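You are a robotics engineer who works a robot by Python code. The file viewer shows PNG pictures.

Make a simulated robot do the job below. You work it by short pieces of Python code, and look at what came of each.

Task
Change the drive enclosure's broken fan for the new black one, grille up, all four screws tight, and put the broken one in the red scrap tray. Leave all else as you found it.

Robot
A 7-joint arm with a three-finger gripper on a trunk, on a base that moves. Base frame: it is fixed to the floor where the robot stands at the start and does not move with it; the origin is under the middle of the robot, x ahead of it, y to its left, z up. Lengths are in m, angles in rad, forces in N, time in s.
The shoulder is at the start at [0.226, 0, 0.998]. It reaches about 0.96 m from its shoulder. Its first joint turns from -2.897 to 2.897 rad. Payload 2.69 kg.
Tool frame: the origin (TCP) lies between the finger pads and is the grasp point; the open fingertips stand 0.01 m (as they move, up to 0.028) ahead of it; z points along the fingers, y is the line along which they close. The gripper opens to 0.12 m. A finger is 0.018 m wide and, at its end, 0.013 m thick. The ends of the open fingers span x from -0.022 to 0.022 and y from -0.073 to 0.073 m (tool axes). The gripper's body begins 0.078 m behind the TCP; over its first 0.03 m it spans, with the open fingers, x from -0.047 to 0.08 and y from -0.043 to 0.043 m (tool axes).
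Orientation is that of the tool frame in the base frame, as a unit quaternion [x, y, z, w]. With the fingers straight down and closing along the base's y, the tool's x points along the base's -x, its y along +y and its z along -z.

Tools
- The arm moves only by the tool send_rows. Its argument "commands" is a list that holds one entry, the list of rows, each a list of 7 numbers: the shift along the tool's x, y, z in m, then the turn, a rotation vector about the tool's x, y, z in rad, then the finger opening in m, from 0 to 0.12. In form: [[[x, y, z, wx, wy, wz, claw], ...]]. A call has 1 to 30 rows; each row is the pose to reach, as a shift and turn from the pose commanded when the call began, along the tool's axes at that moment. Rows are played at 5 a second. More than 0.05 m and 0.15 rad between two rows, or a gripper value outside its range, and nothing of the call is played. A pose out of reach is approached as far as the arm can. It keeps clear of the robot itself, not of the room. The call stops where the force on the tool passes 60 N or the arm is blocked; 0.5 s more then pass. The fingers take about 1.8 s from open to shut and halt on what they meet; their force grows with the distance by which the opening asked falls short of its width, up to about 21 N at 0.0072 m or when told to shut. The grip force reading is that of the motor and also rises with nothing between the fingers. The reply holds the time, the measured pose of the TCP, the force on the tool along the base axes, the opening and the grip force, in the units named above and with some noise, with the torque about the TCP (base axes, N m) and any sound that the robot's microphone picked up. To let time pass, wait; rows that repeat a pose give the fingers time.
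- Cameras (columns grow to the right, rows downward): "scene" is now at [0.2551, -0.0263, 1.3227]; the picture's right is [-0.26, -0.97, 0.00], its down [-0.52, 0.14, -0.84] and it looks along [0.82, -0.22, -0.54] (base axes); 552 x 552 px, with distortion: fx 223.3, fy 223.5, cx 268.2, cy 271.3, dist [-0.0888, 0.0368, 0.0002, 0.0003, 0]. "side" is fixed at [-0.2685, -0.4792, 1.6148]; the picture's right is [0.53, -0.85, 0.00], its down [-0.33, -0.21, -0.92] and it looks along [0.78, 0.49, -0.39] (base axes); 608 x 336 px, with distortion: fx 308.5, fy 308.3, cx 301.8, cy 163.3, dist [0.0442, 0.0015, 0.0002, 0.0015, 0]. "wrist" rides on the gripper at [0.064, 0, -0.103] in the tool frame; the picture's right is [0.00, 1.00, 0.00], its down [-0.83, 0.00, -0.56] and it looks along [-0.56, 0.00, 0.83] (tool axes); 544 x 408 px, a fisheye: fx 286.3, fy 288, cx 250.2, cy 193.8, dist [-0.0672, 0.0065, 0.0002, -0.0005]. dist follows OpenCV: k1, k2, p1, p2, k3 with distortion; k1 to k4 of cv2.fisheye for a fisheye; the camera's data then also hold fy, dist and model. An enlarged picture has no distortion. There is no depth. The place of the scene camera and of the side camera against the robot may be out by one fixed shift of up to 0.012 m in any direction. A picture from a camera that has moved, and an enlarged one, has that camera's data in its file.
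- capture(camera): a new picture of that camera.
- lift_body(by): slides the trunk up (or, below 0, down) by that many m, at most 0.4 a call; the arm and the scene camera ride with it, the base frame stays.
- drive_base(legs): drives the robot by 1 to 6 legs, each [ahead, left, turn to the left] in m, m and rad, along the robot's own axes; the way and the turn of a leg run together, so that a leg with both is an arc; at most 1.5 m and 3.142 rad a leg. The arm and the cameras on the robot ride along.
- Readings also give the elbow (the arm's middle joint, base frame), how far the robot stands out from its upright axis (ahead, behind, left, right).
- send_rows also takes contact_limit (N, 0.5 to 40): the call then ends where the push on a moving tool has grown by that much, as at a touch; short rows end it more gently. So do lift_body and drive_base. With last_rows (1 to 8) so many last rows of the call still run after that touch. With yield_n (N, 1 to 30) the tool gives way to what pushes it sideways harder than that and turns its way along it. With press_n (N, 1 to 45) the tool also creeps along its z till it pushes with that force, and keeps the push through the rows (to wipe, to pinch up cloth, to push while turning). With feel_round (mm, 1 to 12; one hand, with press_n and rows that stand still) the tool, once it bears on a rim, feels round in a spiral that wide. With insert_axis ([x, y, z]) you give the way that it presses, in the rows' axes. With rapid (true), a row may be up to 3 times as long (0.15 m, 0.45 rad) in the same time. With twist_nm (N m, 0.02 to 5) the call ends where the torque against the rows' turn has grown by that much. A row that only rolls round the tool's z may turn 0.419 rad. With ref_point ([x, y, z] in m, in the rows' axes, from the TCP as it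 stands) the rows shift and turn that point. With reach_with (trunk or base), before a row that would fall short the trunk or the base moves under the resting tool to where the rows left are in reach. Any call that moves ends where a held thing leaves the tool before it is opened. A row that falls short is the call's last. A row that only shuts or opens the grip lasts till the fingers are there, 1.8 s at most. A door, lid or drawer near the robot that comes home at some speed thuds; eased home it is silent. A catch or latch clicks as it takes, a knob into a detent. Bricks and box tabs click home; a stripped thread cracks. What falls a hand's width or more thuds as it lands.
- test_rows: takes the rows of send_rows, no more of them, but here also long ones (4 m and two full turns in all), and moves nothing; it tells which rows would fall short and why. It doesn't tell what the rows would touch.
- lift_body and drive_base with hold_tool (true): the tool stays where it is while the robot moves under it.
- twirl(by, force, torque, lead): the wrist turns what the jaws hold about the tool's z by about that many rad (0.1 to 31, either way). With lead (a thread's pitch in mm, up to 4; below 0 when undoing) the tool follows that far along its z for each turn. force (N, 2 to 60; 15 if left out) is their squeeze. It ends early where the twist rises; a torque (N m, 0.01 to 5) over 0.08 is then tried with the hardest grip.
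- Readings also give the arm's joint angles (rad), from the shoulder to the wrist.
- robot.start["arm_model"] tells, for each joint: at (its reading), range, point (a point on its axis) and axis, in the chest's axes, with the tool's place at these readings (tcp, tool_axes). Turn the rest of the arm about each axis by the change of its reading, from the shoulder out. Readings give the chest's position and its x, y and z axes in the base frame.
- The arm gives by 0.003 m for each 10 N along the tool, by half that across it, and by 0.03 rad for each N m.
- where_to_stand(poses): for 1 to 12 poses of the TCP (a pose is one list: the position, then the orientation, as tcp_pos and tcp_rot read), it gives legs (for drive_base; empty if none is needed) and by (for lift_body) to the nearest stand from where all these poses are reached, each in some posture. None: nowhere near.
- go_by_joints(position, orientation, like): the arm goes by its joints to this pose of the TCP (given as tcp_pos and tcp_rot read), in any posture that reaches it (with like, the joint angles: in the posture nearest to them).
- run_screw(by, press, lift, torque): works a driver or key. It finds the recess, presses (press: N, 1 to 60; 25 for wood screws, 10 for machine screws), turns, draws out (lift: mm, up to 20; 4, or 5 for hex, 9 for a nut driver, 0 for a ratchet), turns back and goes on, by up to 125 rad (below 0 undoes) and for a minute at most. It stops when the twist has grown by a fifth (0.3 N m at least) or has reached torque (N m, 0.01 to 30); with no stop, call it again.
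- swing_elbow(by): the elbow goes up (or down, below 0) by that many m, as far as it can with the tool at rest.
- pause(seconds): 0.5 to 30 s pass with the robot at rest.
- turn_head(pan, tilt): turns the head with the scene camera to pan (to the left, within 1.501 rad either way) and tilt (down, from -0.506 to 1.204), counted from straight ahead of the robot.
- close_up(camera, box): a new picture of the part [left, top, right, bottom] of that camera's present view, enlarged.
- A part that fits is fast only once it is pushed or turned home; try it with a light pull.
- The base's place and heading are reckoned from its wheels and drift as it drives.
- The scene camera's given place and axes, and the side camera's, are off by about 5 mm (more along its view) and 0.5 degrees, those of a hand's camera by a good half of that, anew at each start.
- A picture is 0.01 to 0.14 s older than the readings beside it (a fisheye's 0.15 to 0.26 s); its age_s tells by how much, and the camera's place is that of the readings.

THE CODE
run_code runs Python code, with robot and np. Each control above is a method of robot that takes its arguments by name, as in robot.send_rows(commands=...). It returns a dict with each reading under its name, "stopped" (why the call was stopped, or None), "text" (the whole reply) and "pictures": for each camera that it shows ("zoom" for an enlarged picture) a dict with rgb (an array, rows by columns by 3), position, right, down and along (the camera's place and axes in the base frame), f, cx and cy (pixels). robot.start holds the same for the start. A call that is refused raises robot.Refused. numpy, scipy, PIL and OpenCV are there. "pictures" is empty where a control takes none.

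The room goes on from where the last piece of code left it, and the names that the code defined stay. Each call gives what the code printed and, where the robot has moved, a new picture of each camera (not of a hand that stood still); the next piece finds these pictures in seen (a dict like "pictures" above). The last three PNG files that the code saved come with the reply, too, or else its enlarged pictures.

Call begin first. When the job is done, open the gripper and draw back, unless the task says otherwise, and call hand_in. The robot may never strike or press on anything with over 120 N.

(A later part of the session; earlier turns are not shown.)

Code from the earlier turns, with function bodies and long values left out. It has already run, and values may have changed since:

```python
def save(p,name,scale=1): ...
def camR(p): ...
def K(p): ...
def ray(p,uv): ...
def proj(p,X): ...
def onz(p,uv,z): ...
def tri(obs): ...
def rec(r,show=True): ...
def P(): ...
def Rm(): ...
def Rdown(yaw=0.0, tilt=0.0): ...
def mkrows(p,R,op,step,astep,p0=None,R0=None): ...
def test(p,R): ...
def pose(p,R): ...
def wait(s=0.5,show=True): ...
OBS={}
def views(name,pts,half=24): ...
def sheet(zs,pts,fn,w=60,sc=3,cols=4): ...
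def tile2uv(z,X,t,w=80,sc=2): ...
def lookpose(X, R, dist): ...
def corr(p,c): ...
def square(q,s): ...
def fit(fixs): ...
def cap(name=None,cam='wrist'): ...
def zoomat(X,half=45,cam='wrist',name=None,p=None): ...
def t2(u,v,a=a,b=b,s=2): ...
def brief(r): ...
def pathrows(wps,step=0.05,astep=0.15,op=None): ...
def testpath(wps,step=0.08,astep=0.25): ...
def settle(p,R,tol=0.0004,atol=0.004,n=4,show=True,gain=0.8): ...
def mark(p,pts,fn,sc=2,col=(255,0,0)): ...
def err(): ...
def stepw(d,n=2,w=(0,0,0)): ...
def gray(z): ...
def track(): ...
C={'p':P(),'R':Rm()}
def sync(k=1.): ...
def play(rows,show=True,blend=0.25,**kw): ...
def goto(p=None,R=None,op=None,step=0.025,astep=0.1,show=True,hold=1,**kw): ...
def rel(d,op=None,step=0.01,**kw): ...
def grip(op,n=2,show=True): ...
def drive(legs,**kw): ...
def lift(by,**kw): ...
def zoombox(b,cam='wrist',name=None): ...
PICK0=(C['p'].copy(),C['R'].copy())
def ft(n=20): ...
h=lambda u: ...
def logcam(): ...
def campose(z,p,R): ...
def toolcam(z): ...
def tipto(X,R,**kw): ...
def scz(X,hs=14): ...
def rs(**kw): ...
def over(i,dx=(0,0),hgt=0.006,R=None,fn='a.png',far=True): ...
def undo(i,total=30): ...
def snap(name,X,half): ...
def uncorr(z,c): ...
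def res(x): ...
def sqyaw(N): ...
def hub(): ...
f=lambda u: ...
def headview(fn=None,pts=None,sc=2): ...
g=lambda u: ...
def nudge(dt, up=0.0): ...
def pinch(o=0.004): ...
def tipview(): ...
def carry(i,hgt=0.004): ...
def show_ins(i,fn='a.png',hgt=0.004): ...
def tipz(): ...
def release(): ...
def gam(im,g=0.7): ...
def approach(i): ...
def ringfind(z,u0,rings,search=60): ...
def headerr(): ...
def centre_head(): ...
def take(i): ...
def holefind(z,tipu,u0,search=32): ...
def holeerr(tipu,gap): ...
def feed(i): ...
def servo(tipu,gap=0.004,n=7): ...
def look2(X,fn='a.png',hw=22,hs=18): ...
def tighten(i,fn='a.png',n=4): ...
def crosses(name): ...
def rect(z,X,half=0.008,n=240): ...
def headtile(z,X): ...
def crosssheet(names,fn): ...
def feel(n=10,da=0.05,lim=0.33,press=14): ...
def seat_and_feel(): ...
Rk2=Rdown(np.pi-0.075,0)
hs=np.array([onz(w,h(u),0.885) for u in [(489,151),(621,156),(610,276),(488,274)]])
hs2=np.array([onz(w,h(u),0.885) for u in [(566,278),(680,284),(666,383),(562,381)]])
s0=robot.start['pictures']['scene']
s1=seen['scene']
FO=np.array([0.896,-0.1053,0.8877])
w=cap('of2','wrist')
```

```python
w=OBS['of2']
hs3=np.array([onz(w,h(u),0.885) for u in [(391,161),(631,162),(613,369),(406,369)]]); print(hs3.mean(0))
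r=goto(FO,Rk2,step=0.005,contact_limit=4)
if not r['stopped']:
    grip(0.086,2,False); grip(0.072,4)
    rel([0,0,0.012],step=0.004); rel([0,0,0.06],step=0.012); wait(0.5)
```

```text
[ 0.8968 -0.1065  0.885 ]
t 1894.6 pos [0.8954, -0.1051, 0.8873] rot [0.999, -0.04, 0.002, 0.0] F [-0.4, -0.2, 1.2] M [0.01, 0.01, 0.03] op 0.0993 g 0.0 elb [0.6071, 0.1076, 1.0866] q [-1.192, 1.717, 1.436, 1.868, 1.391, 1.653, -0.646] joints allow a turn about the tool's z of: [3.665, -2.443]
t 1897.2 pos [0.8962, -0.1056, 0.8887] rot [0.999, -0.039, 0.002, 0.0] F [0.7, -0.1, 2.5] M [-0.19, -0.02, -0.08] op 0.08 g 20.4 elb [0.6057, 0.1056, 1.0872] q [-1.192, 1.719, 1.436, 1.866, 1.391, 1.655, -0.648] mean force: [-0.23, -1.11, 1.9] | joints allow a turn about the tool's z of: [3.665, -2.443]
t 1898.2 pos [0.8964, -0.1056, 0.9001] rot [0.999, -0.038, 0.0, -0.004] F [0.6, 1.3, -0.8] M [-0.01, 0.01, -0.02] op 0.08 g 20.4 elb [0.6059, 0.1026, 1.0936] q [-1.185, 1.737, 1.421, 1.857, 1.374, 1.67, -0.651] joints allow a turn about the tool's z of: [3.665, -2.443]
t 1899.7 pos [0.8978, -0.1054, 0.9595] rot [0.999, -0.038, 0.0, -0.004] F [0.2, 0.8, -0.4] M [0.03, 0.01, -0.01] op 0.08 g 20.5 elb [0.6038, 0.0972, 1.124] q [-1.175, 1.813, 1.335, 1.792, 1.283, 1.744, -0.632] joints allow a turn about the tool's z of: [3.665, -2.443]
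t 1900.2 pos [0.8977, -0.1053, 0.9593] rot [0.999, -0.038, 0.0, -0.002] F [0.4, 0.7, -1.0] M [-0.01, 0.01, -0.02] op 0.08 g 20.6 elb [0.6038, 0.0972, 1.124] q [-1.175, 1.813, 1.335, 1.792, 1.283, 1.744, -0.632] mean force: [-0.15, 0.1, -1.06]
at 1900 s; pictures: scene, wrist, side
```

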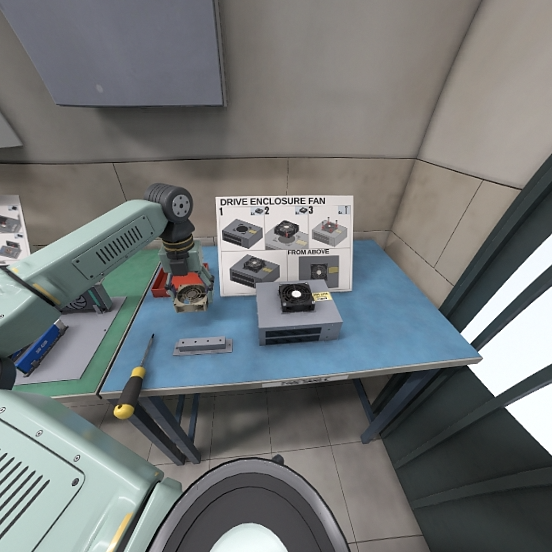

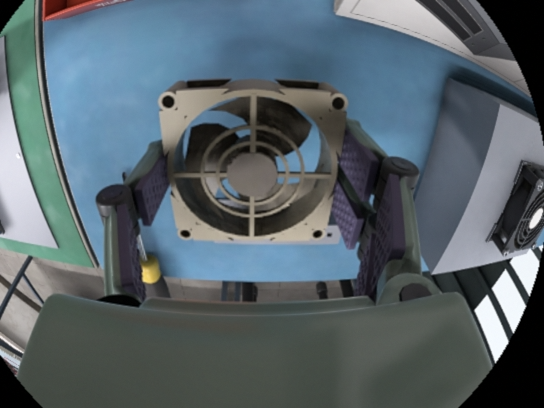

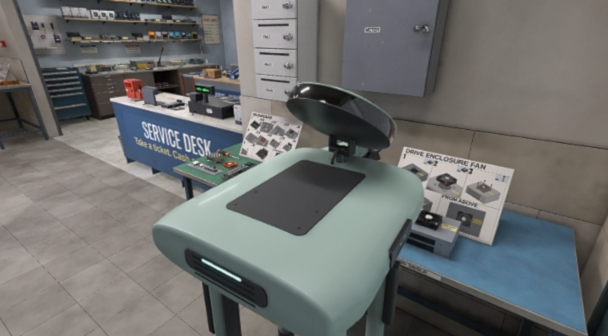

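```python
Rt=Rdown(np.pi-0.088,0)
goto([0.96,-0.05,0.96],Rt,step=0.015,show=False)
goto([1.0615,-0.043,0.955],Rt,step=0.015); wait(0.5,False)
w=cap('tr2','wrist'); save(w['rgb'],'a.png',2)
z=robot.close_up(camera='scene',box=[135,230,235,330])['pictures']['zoom']; save(z['rgb'],'b.png',1.5)
```

```text
t 1903.9 pos [1.06, -0.0446, 0.9552] rot [0.999, -0.042, 0.001, 0.0] F [-1.2, 0.1, -1.6] M [-0.02, 0.0, -0.01] op 0.08 g 20.5 elb [0.71, 0.0074, 1.1141] q [-0.787, 1.801, 1.487, 0.977, 1.426, 1.768, -0.164] joints allow a turn about the tool's z of: [3.142, -2.793]
at 1904 s; pictures: scene, wrist, side, a.png, b.png
```

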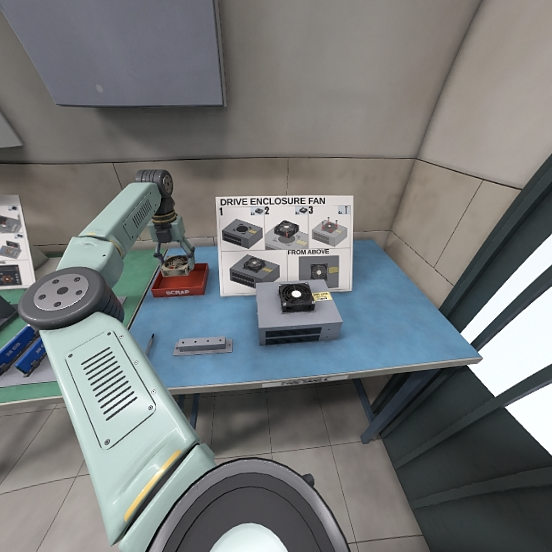

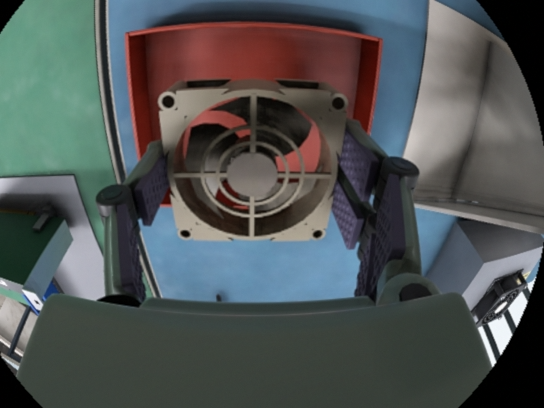

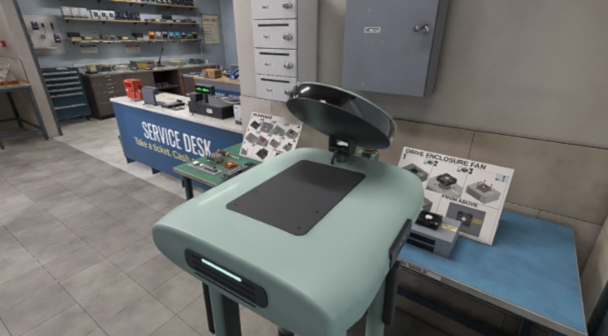

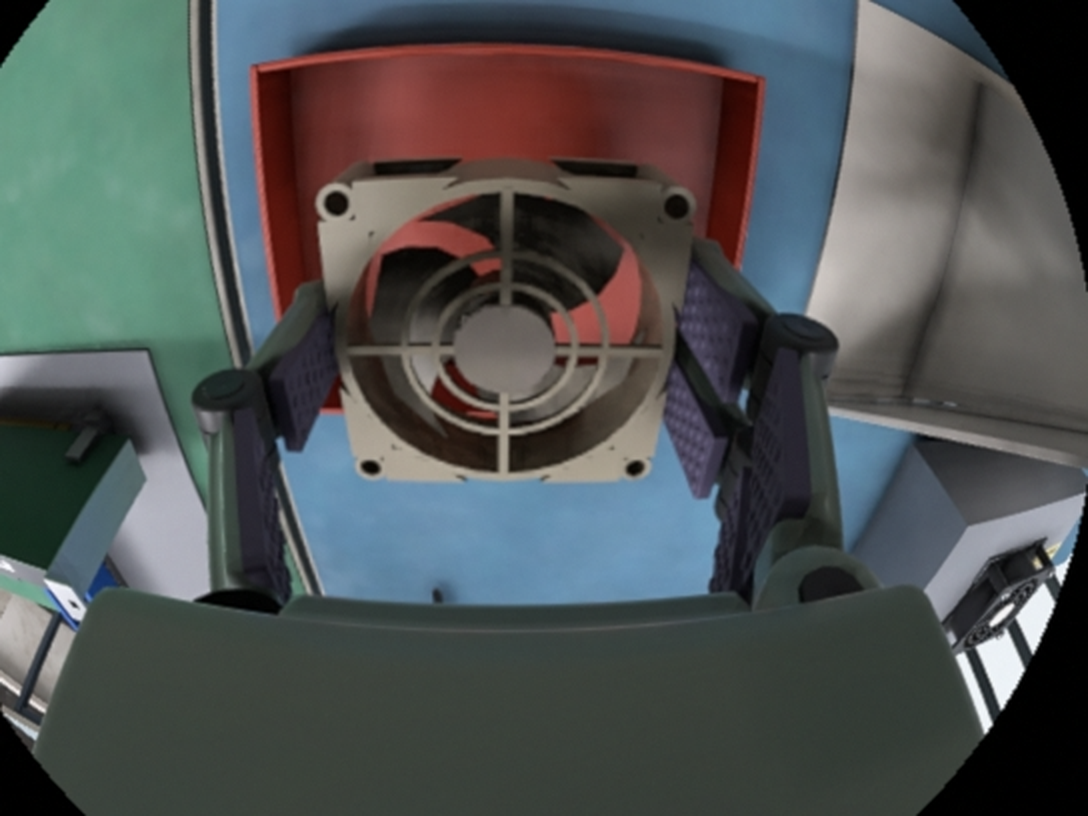

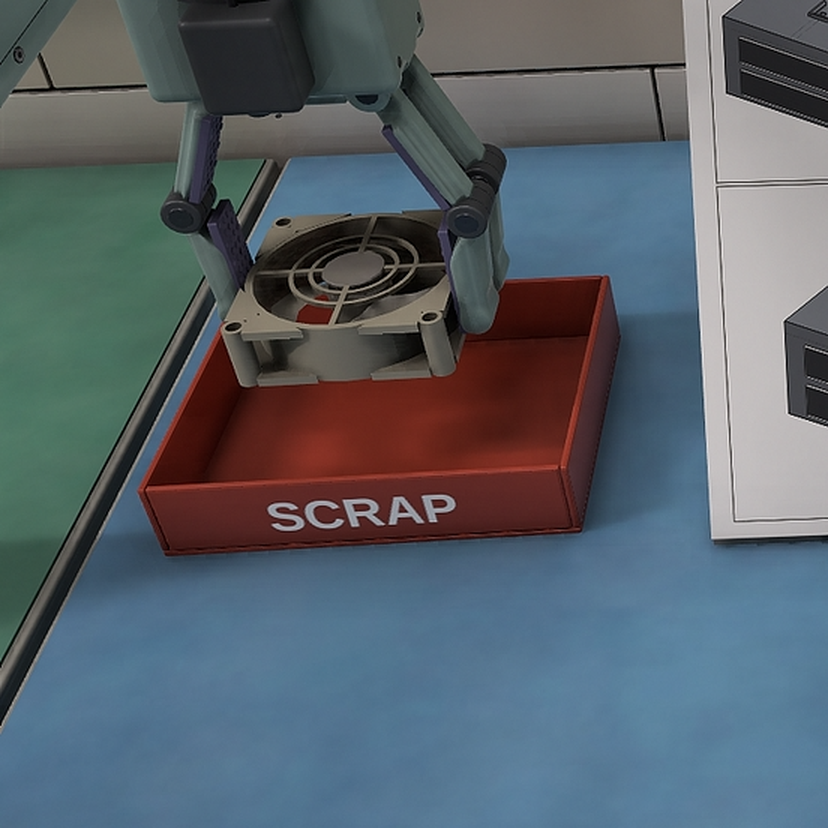

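```python
w=OBS['tr2']
bl,br=onz(w,h((252,65)),0.894),onz(w,h((766,76)),0.894); print(bl,br)
ctr=(bl+br+np.array([1.006,0.040,0.894])+np.array([0.9915,-0.1165,0.894]))/4; print(ctr)
if np.linalg.norm(ctr[:2]-[1.0615,-0.043])<0.008:
    goto([ctr[0],ctr[1],0.93],Rt,step=0.008,show=False)
    r=goto([ctr[0],ctr[1],0.900],Rt,step=0.004,contact_limit=3)
    if not r['stopped']: r=goto([ctr[0],ctr[1],0.886],Rt,step=0.001,contact_limit=2.5)
    wait(0.5)
z=robot.close_up(camera='scene',box=[135,230,235,330])['pictures']['zoom']; save(z['rgb'],'b.png',1.5)
```

```text
[1.1333 0.0279 0.894 ] [ 1.1194 -0.1281  0.894 ]
[ 1.0625 -0.0442  0.894 ]
t 1907.6 pos [1.0628, -0.0454, 0.901] rot [0.999, -0.042, 0.001, 0.0] F [-0.4, 0.0, -0.5] M [0.02, 0.01, -0.03] op 0.08 g 20.9 elb [0.7109, 0.0171, 1.0876] q [-0.806, 1.73, 1.524, 1.037, 1.459, 1.691, -0.19] joints allow a turn about the tool's z of: [3.142, -2.793]
t 1910.4 pos [1.0624, -0.0455, 0.8918] rot [0.999, -0.046, 0.001, 0.002] F [0.9, 0.1, 0.2] M [-0.06, -0.02, -0.03] op 0.08 g 21.0 elb [0.7084, 0.0193, 1.0869] q [-0.812, 1.717, 1.527, 1.047, 1.463, 1.679, -0.187] joints allow a turn about the tool's z of: [3.142, -2.793] | stopped in row 12: the force on the tool changed by as much as was asked; the commanded pose now lies on the row's line, as far along as the tool got
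t 1910.9 pos [1.0624, -0.0455, 0.8918] rot [0.999, -0.046, 0.001, 0.002] F [0.4, -0.3, 0.5] M [-0.07, -0.05, 0.0] op 0.08 g 20.4 elb [0.7084, 0.0193, 1.0869] q [-0.812, 1.717, 1.529, 1.047, 1.463, 1.679, -0.187] mean force: [-0.06, 0.63, 0.73]
at 1911 s; pictures: scene, wrist, side, b.png
```

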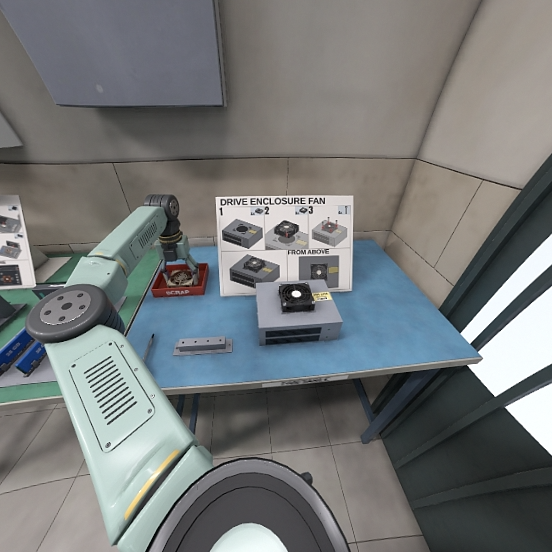

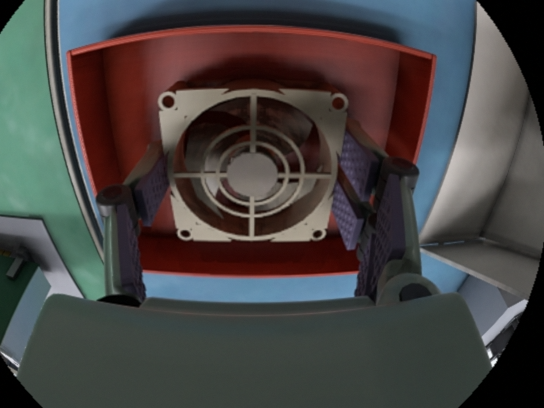

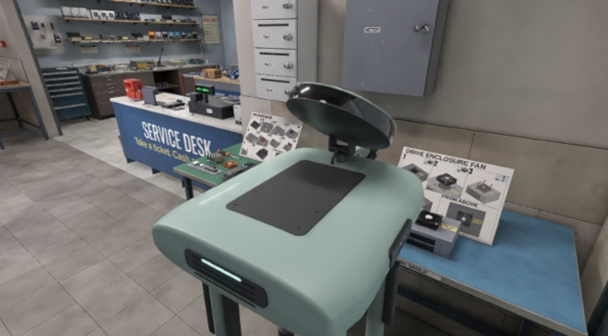

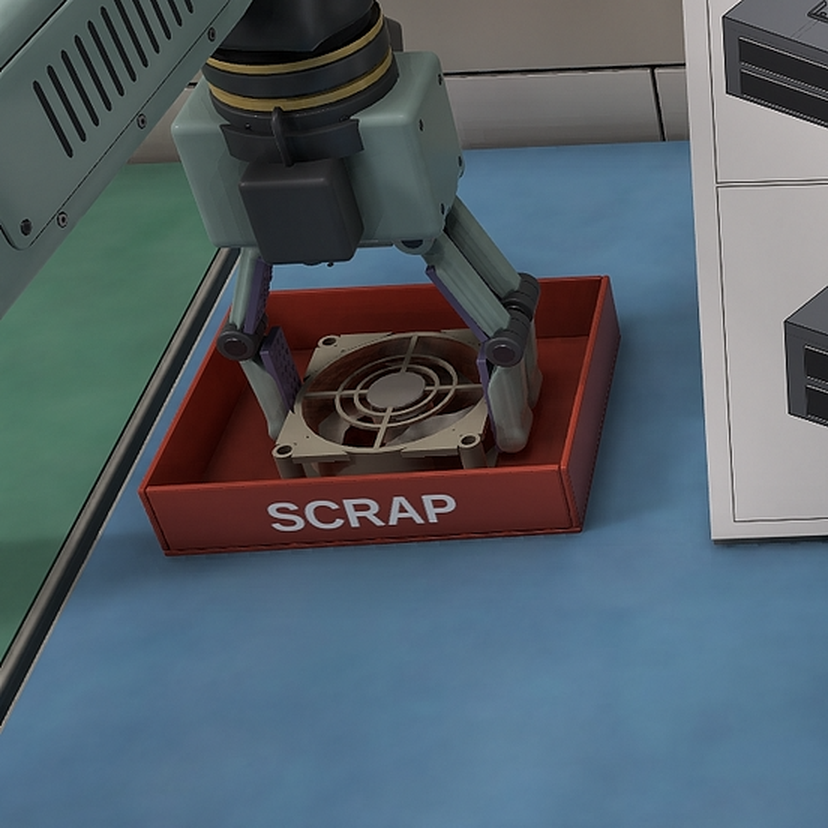

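```python
grip(0.081,2,False); grip(0.087,2,False); grip(0.095,2)
rel([0,0,0.03],step=0.005,contact_limit=3); rel([0,0,0.07],step=0.015,show=False); wait(0.5,False)
w=cap('tr3','wrist'); save(w['rgb'],'a.png',1.5)
goto([0.90,-0.02,1.02],Rk2,show=False)
goto([0.76,0.02,1.02],Rk2,op=0.056); wait(0.5,False)
w=cap('dr1','wrist'); save(w['rgb'],'b.png',2)
```

```text
t 1913.6 pos [1.0623, -0.0455, 0.8917] rot [0.999, -0.046, 0.001, 0.002] F [0.2, 1.0, -0.1] M [0.0, 0.02, 0.01] op 0.0948 g 0.1 elb [0.7097, 0.0199, 1.0828] q [-0.813, 1.717, 1.527, 1.049, 1.463, 1.679, -0.187] mean force: [-0.07, 0.18, -0.05] | joints allow a turn about the tool's z of: [3.142, -2.793]
t 1915.2 pos [1.062, -0.0451, 0.9209] rot [0.999, -0.046, 0.002, 0.002] F [-0.2, -0.6, 0.0] M [-0.02, 0.0, -0.02] op 0.0952 g 0.0 elb [0.7109, 0.015, 1.0981] q [-0.799, 1.758, 1.508, 1.018, 1.442, 1.719, -0.175] joints allow a turn about the tool's z of: [3.142, -2.793]
t 1920.8 pos [0.7623, 0.0201, 1.0226] rot [0.999, -0.037, -0.001, -0.001] F [1.0, 0.0, -0.2] M [-0.03, 0.0, 0.01] op 0.0558 g 0.0 elb [0.436, 0.1373, 1.1508] q [-1.677, 1.871, 1.143, 1.95, 1.119, 1.836, -0.361] joints allow a turn about the tool's z of: [3.316, -0.524]
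at 1921 s; pictures: scene, wrist, side, a.png, b.png
```

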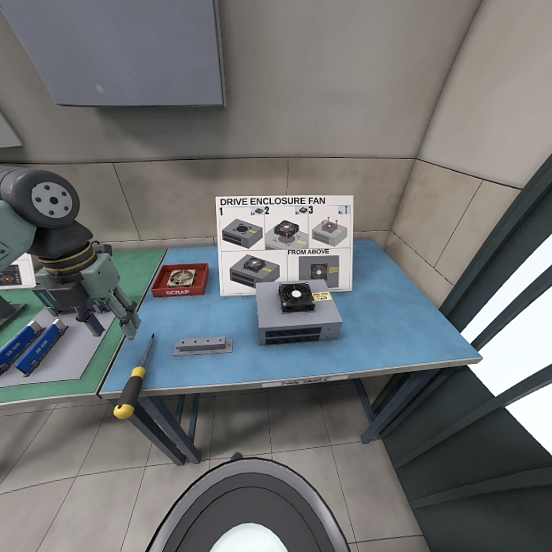

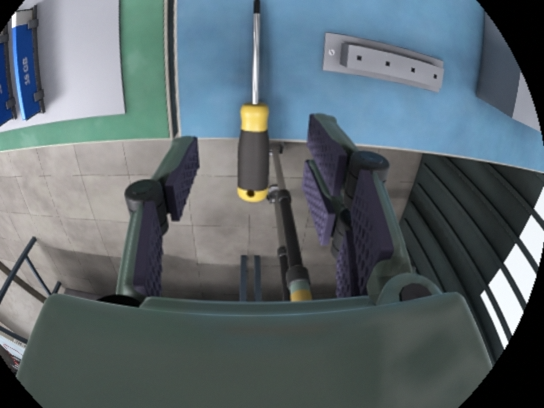

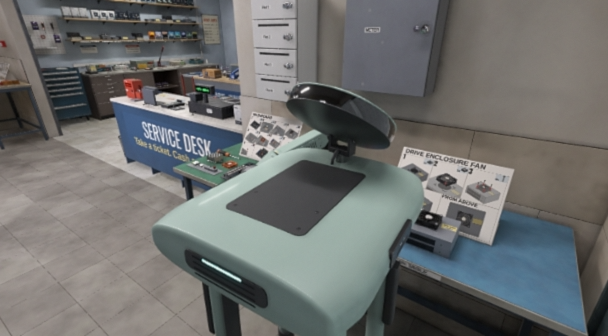

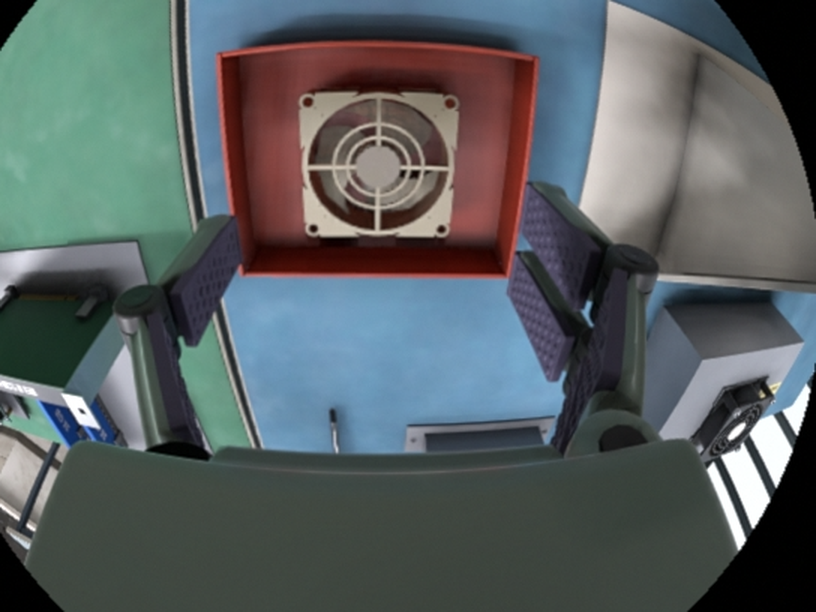

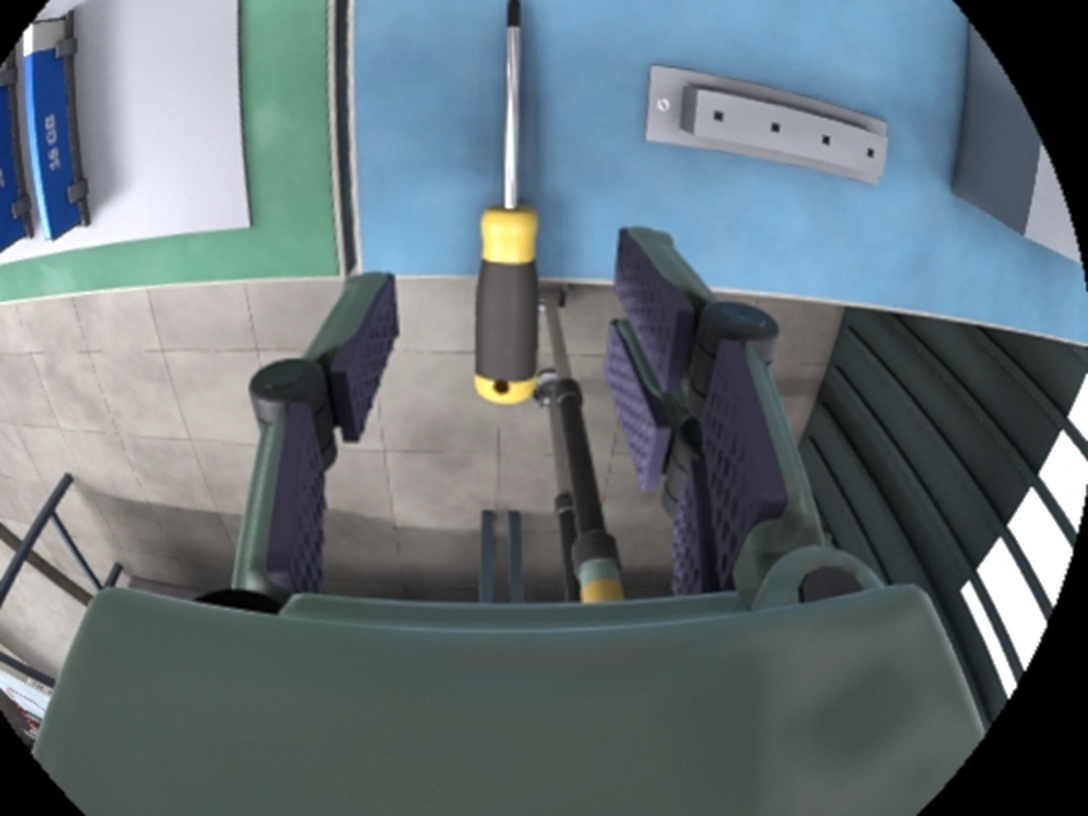

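```python
w=OBS['dr1']
tip=onz(w,h((514,0)),0.864); neck=onz(w,h((510,209)),0.874); rear=onz(w,h((505,403)),0.879); mid=onz(w,h((507,330)),0.877)
print(tip,neck,mid,rear, 'edge',onz(w,h((450,279)),0.86))
print(tri([(w,h((510,209))),(OBS['of1'],h((376,420)))]))
yaw=np.arctan2(*(tip-rear)[[1,0]]); print('yaw',yaw)
u=np.array([np.cos(yaw),np.sin(yaw),0]); GP=rear+0.044*u; GP[2]=0.893; print(GP)
Rg=Rdown(np.pi+yaw,0)
PL=PICK0[0]+[0.001,-0.005,0]
testpath([(GP+[0,0,0.06],Rg),(GP,Rg),(GP+[0,0,0.07],Rg),([0.80,0.02,0.963],Rdown(2.3,0)),([PL[0],PL[1],0.963],PICK0[1]),(PL,PICK0[1])])
```

```text
[0.8545 0.0101 0.864 ] [0.7544 0.018  0.874 ] [0.6931 0.023  0.877 ] [0.6505 0.0265 0.879 ] edge [0.7153 0.0506 0.86  ]
(array([0.7525, 0.0185, 0.866 ]), [array([-0.6, -0.4]), array([0.4, 0.2])])
yaw -0.08030428702088138
[0.6944 0.023  0.893 ]
[2, 3, 4, 8, 12, 13] every row is in reach
at 1921 s; pictures: scene, wrist, side
```

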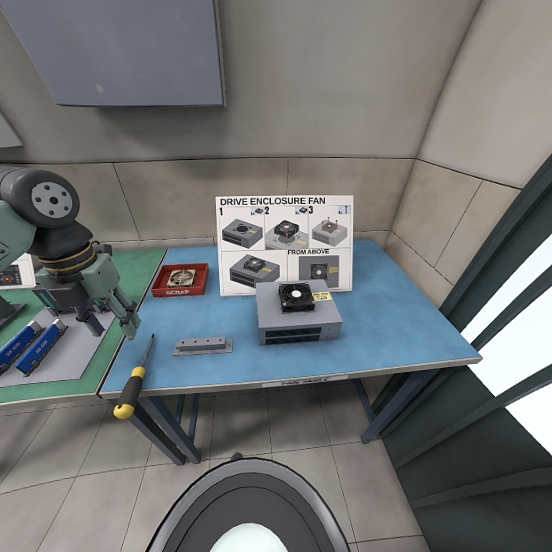

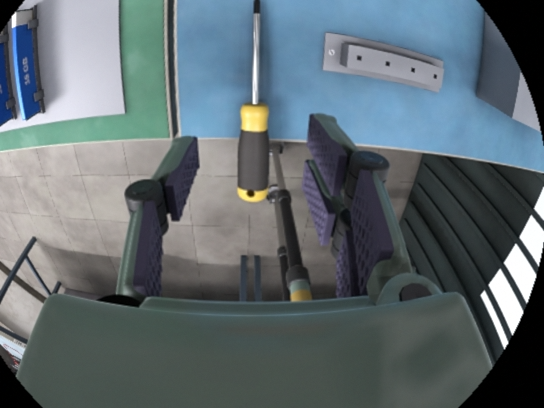

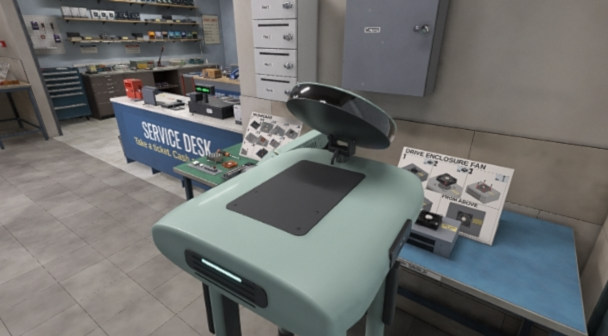

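```python
goto(GP+[0,0,0.07],Rg,show=False,step=0.02); goto(GP+[0,0,0.04],Rg,step=0.01); wait(0.5,False)
w=cap('dr2','wrist'); save(w['rgb'],'b.png',2)
```

```text
t 1923.8 pos [0.6943, 0.0199, 0.9334] rot [0.999, -0.041, -0.004, -0.001] F [0.4, -0.6, -0.7] M [-0.01, 0.01, -0.02] op 0.0558 g 0.0 elb [0.3592, 0.1399, 1.1181] q [-1.909, 1.777, 1.25, 2.25, 1.206, 1.689, -0.347] joints allow a turn about the tool's z of: [3.316, -0.873]
at 1924 s; pictures: scene, wrist, side, b.png
```

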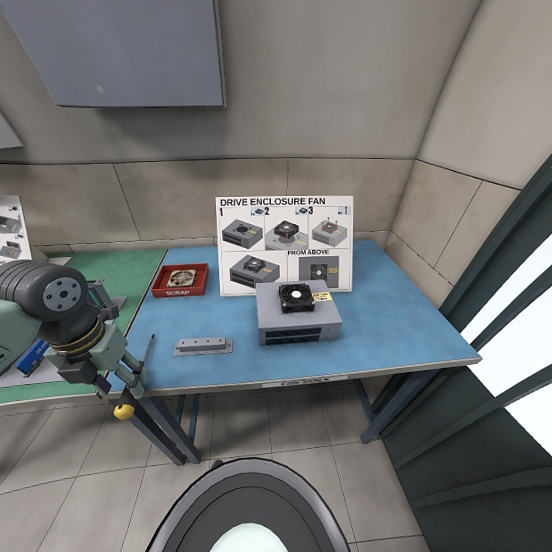

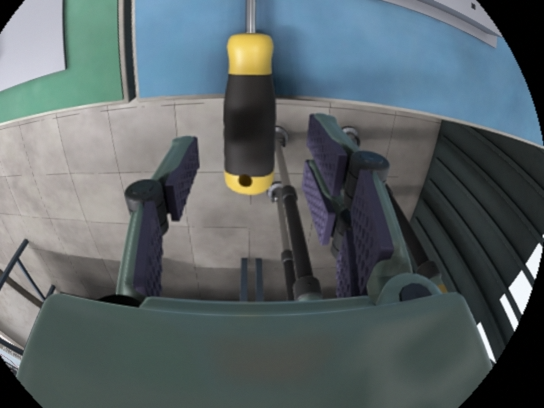

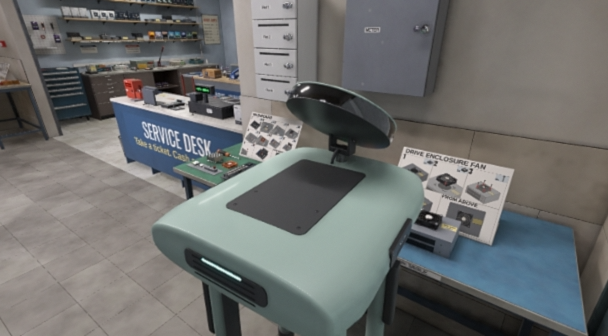

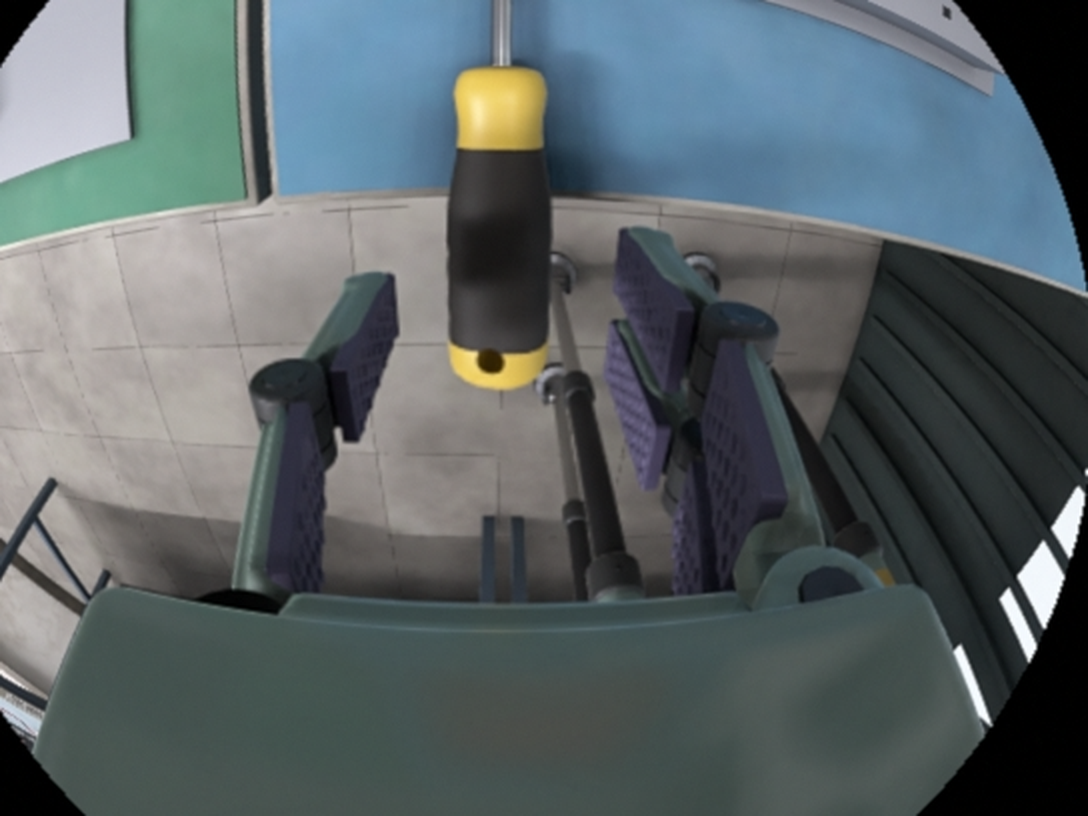

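```python
print(C['p'],P())
r=goto(GP+[0,0.0005,0.015],Rg,step=0.005,contact_limit=3)
r=goto(GP+[0,0.0005,0],Rg,step=0.003,contact_limit=3)
if not r['stopped']:
    grip(0.042,2,False); grip(0.036,2,False); grip(0.022,4)
    w=cap('dr3','wrist'); save(w['rgb'],'b.png',1.5)
    GRAB_T=(P().copy(),Rm().copy())
    rel([0,0,0.012],step=0.003); wait(0.5)
```

```text
[0.6943 0.0222 0.9331] [0.6943 0.0199 0.9338]
t 1925.9 pos [0.6929, 0.025, 0.907] rot [0.999, -0.04, 0.001, 0.0] F [-0.2, -0.7, -0.1] M [0.03, 0.01, -0.01] op 0.0558 g 0.1 elb [0.3547, 0.1424, 1.1025] q [-1.923, 1.744, 1.306, 2.274, 1.267, 1.656, -0.34] joints allow a turn about the tool's z of: [3.316, -1.222]
t 1927.4 pos [0.6944, 0.0249, 0.8935] rot [0.999, -0.04, 0.001, -0.001] F [0.2, 0.1, 1.2] M [0.0, 0.02, 0.02] op 0.0558 g 0.1 elb [0.3531, 0.1406, 1.0962] q [-1.918, 1.73, 1.34, 2.288, 1.302, 1.635, -0.351] joints allow a turn about the tool's z of: [3.316, -1.571]
t 1930.4 pos [0.6944, 0.0248, 0.8935] rot [0.999, -0.041, 0.001, 0.0] F [-0.1, -0.2, 0.0] M [-0.04, 0.01, -0.02] op 0.0333 g 21.1 elb [0.3531, 0.1406, 1.0962] q [-1.918, 1.728, 1.34, 2.288, 1.302, 1.635, -0.349] mean force: [-0.15, -0.08, 0.15] | joints allow a turn about the tool's z of: [3.316, -1.571]
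t 1931.5 pos [0.6959, 0.022, 0.9062] rot [0.999, -0.04, 0.0, -0.001] F [-1.9, 1.0, -0.7] M [0.0, 0.04, -0.03] op 0.0333 g 20.6 elb [0.3539, 0.1415, 1.1032] q [-1.916, 1.744, 1.311, 2.278, 1.272, 1.651, -0.347] joints allow a turn about the tool's z of: [3.316, -1.222]
t 1932.0 pos [0.6958, 0.022, 0.9061] rot [0.999, -0.04, 0.0, -0.001] F [0.5, -0.6, -0.8] M [0.04, 0.04, 0.03] op 0.0333 g 20.7 elb [0.3539, 0.1415, 1.1032] q [-1.916, 1.744, 1.311, 2.278, 1.272, 1.651, -0.347] mean force: [-0.27, 0.07, -1.06]
at 1932 s; pictures: scene, wrist, side, b.png
```

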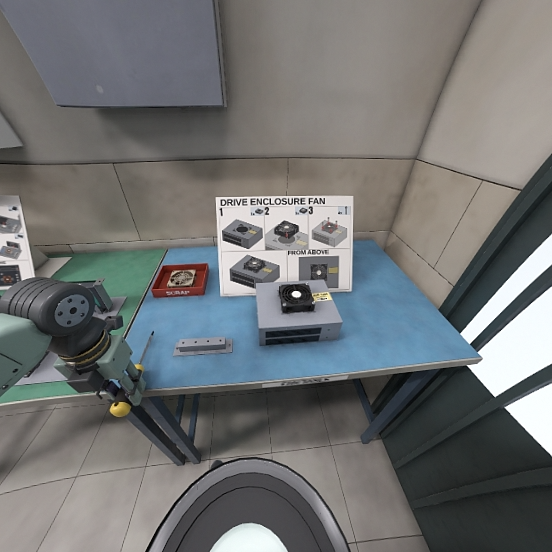

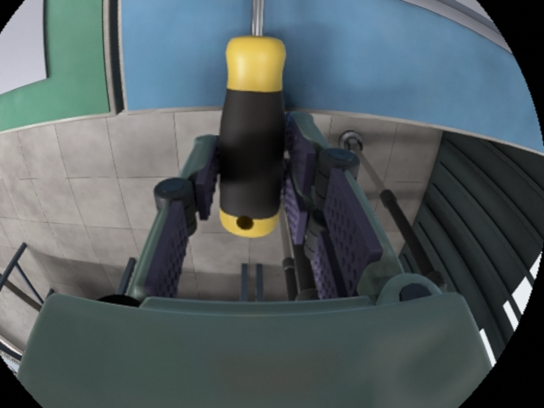

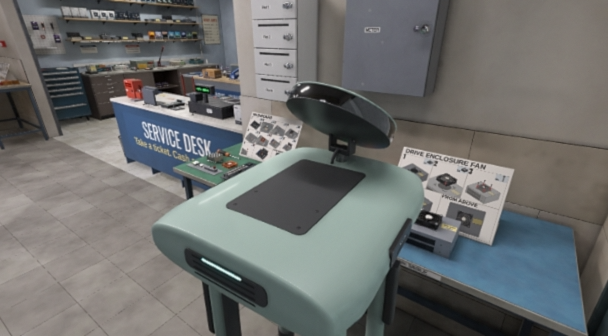

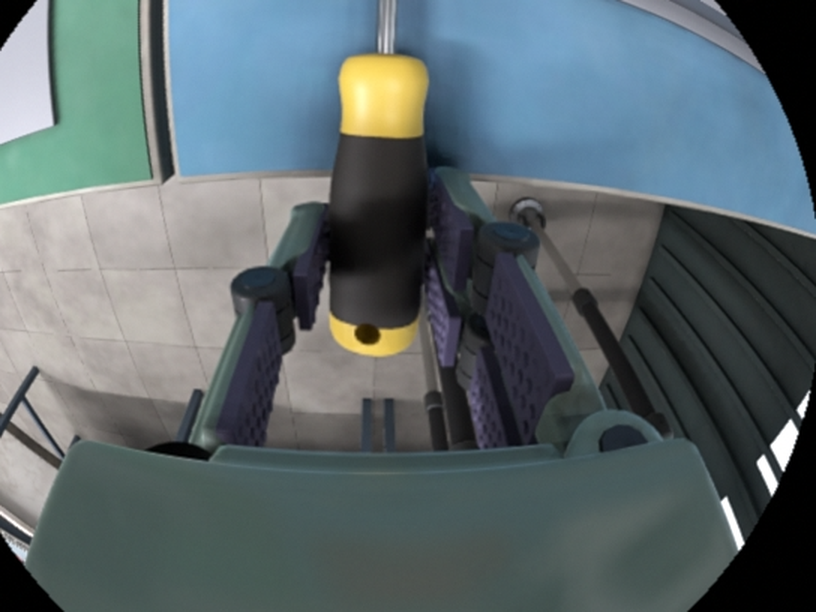

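```python
rel([0,0,0.057],step=0.012,show=False)
goto([0.80,0.02,0.963],Rdown(2.3,0),step=0.015,astep=0.08,show=False)
RP=Rdown(1.336+0.025,0); PL=np.array([0.896,-0.005,0.8935])
goto([PL[0],PL[1],0.963],RP,step=0.015,astep=0.08,show=False)
goto([PL[0],PL[1],0.915],RP,step=0.008); wait(0.5,False)
z=robot.close_up(camera='scene',box=[125,260,255,390])['pictures']['zoom']; save(z['rgb'],'b.png',1.5)
```

```text
t 1940.5 pos [0.8953, -0.0041, 0.914] rot [-0.63, 0.777, 0.0, 0.001] F [-1.2, -0.7, -0.3] M [0.02, 0.02, -0.04] op 0.0333 g 21.1 elb [0.5615, 0.1268, 1.0951] q [-1.325, 1.744, 1.408, 1.735, 1.375, 1.698, 1.307] joints allow a turn about the tool's z of: [1.571, -3.316]
at 1941 s; pictures: scene, wrist, side, b.png
```

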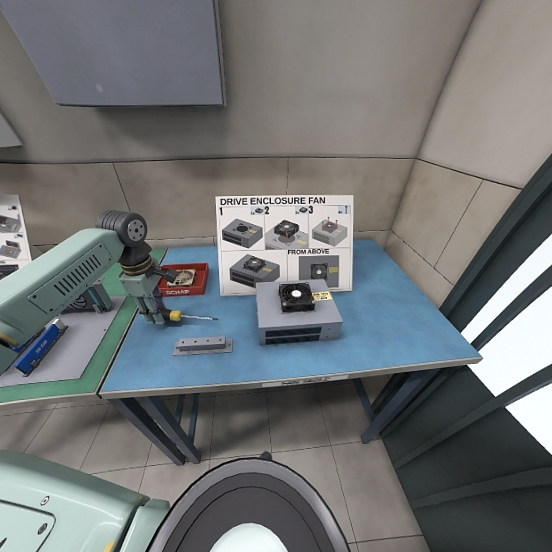

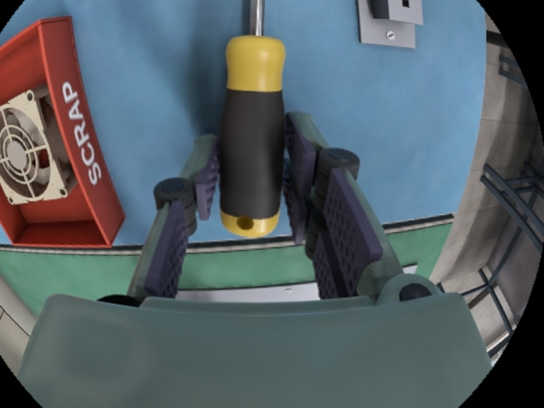

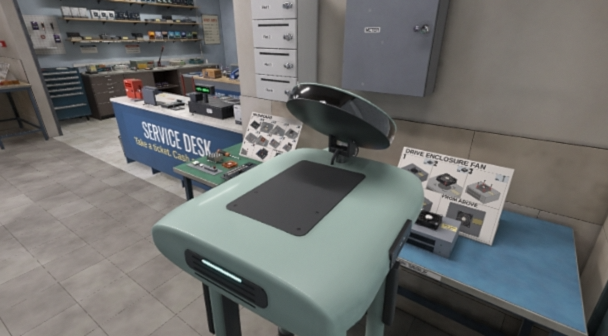

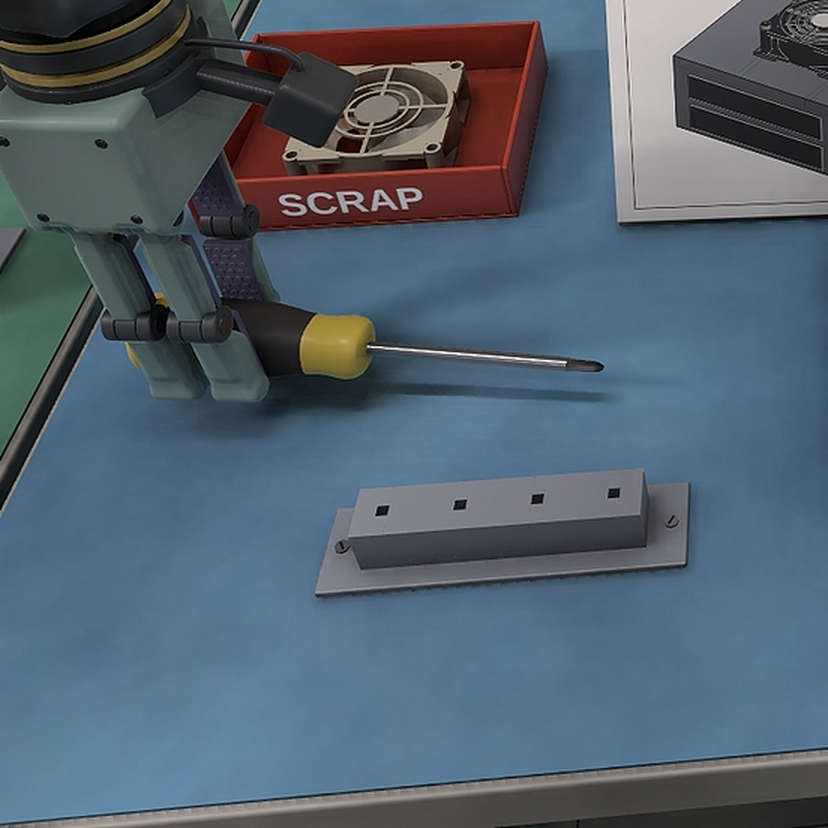

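```python
goto([PL[0],PL[1],0.901],RP,step=0.004,show=False)
r=goto([PL[0],PL[1],0.889],RP,step=0.001,contact_limit=1.8)
wait(0.5)
for o in (0.030,0.035,0.040): grip(o,2,False)
wait(0.5,False)
for o in (0.048,0.056): grip(o,2,False)
wait(1.0,False)
rel([0,0,0.04],step=0.005,contact_limit=3); rel([0,0,0.07],step=0.015); wait(1.0,False)
z=robot.close_up(camera='scene',box=[125,260,255,390])['pictures']['zoom']; save(z['rgb'],'b.png',1.5)
```

```text
t 1945.0 pos [0.8951, -0.0051, 0.894] rot [-0.63, 0.776, -0.001, 0.0] F [-0.3, -0.2, -0.2] M [-0.02, -0.01, -0.02] op 0.0333 g 21.3 elb [0.5617, 0.1259, 1.0856] q [-1.328, 1.717, 1.438, 1.749, 1.401, 1.674, 1.306] joints allow a turn about the tool's z of: [1.571, -4.014] | stopped in row 11: the force on the tool changed by as much as was asked; the commanded pose now lies on the row's line, as far along as the tool got
t 1945.5 pos [0.8951, -0.0051, 0.894] rot [-0.63, 0.776, -0.001, 0.0] F [-0.4, 0.1, -0.4] M [0.02, 0.03, -0.03] op 0.0333 g 21.0 elb [0.5617, 0.1259, 1.0856] q [-1.328, 1.717, 1.438, 1.749, 1.401, 1.674, 1.306] mean force: [-0.56, 0.23, 0.08]
t 1953.0 pos [0.8974, -0.0063, 0.9343] rot [-0.63, 0.777, -0.001, 0.0] F [-0.5, -0.5, 0.7] M [-0.01, -0.01, -0.01] op 0.0558 g 0.0 elb [0.5662, 0.1244, 1.1069] q [-1.314, 1.768, 1.384, 1.707, 1.346, 1.724, 1.318] joints allow a turn about the tool's z of: [1.571, -2.967]
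t 1954.3 pos [0.8969, -0.0034, 1.0051] rot [-0.63, 0.777, -0.001, 0.0] F [-0.2, 0.2, 0.6] M [-0.01, -0.01, 0.01] op 0.0558 g 0.1 elb [0.5666, 0.1061, 1.1386] q [-1.293, 1.859, 1.299, 1.611, 1.26, 1.819, 1.349] joints allow a turn about the tool's z of: [1.571, -1.745]
at 1955 s; pictures: scene, wrist, side, b.png
```

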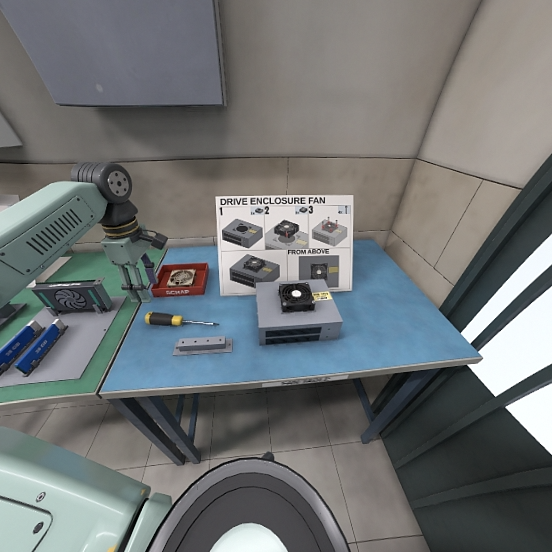

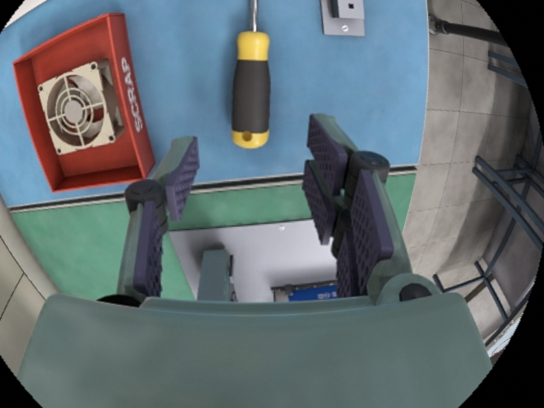

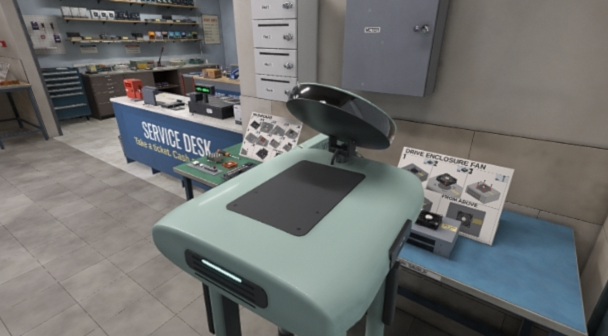

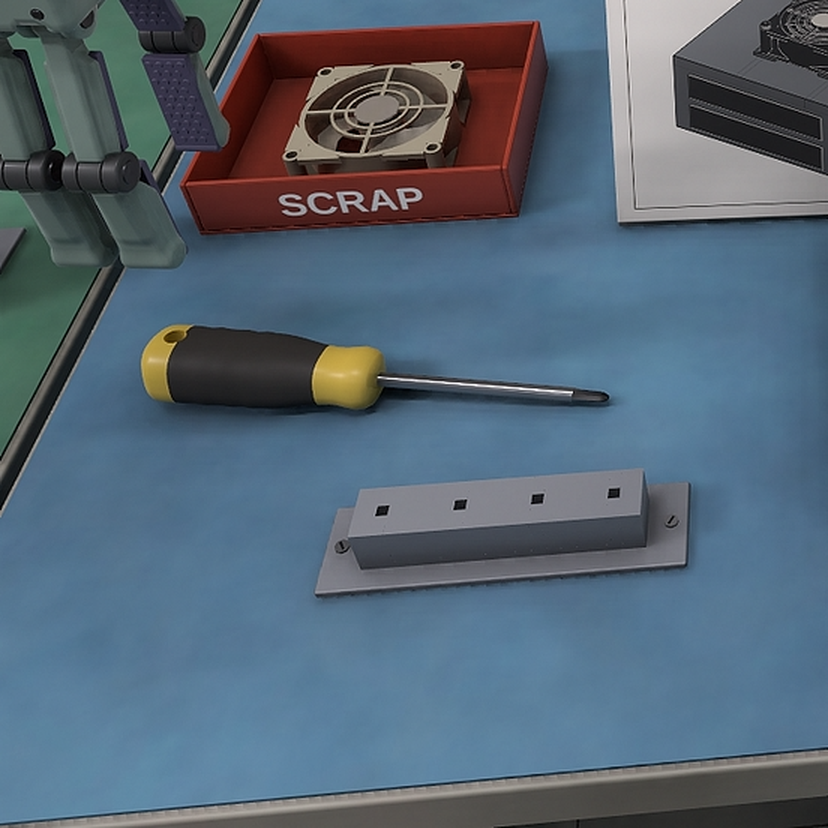

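```python
goto([0.88,-0.05,1.08],Rdown(2.2,0),op=0.12,show=False)
goto([0.93,-0.12,1.12],Rk2); wait(0.5,False)
w=cap('fin1','wrist'); save(w['rgb'],'a.png',2)
for k,v in list(OBS.items())[:25]:
    if isinstance(v,dict) and 'rgb' in v: print(k,v['rgb'].shape,np.round(v['position'],3),np.round(v['along'],2),round(v['f']))
```

```text
t 1959.9 pos [0.9327, -0.1214, 1.1195] rot [0.999, -0.036, -0.002, -0.002] F [0.4, 0.3, -0.4] M [0.0, -0.02, 0.01] op 0.12 g 0.1 elb [0.6286, 0.0272, 1.2233] q [-1.004, 2.119, 1.318, 1.356, 1.059, 1.901, -0.469] joints allow a turn about the tool's z of: [3.491, -2.443]
f1 (544, 544, 3) [ 0.734 -0.349  1.176] [ 0.56 -0.   -0.83] 958
c0 (408, 544, 3) [ 0.758 -0.354  1.131] [ 0.56  0.   -0.83] 286
c0_0 (544, 544, 3) [ 0.758 -0.354  1.131] [ 0.56  0.   -0.83] 2029
c0_1 (544, 544, 3) [ 0.758 -0.354  1.131] [ 0.56  0.   -0.83] 2029
c0_2 (544, 544, 3) [ 0.758 -0.354  1.131] [ 0.56  0.   -0.83] 2029
c0_3 (544, 544, 3) [ 0.758 -0.354  1.131] [ 0.56  0.   -0.83] 2029
c1 (408, 544, 3) [ 0.842 -0.44   1.134] [-0.01  0.55 -0.83] 286
c1_0 (544, 544, 3) [ 0.842 -0.44   1.134] [-0.01  0.55 -0.83] 2029
c1_1 (544, 544, 3) [ 0.842 -0.44   1.134] [-0.01  0.55 -0.83] 2029
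c1_2 (544, 544, 3) [ 0.842 -0.44   1.134] [-0.01  0.55 -0.83] 2029
c1_3 (544, 544, 3) [ 0.842 -0.44   1.134] [-0.01  0.55 -0.83] 2029
c2 (408, 544, 3) [ 0.924 -0.355  1.13 ] [-0.55 -0.   -0.83] 286
c2_0 (544, 544, 3) [ 0.924 -0.355  1.13 ] [-0.55 -0.   -0.83] 2029
c2_1 (544, 544, 3) [ 0.924 -0.355  1.13 ] [-0.55 -0.   -0.83] 2029
c2_2 (544, 544, 3) [ 0.924 -0.355  1.13 ] [-0.55 -0.   -0.83] 2029
c2_3 (544, 544, 3) [ 0.924 -0.355  1.13 ] [-0.55 -0.   -0.83] 2029
c3 (408, 544, 3) [ 0.854 -0.276  1.133] [-0.06 -0.55 -0.83] 286
c3_0 (544, 544, 3) [ 0.854 -0.276  1.133] [-0.06 -0.55 -0.83] 2029
c3_1 (544, 544, 3) [ 0.854 -0.276  1.133] [-0.06 -0.55 -0.83] 2029
c3_2 (544, 544, 3) [ 0.854 -0.276  1.133] [-0.06 -0.55 -0.83] 2029
c3_3 (544, 544, 3) [ 0.854 -0.276  1.133] [-0.06 -0.55 -0.83] 2029
c4 (408, 544, 3) [ 0.851 -0.356  1.16 ] [-0.19  0.   -0.98] 286
c4_0 (544, 544, 3) [ 0.851 -0.356  1.16 ] [-0.19  0.   -0.98] 2029
c4_1 (544, 544, 3) [ 0.851 -0.356  1.16 ] [-0.19  0.   -0.98] 2029
c4_2 (544, 544, 3) [ 0.851 -0.356  1.16 ] [-0.19  0.   -0.98] 2029
at 1960 s; pictures: scene, wrist, side, a.png
```

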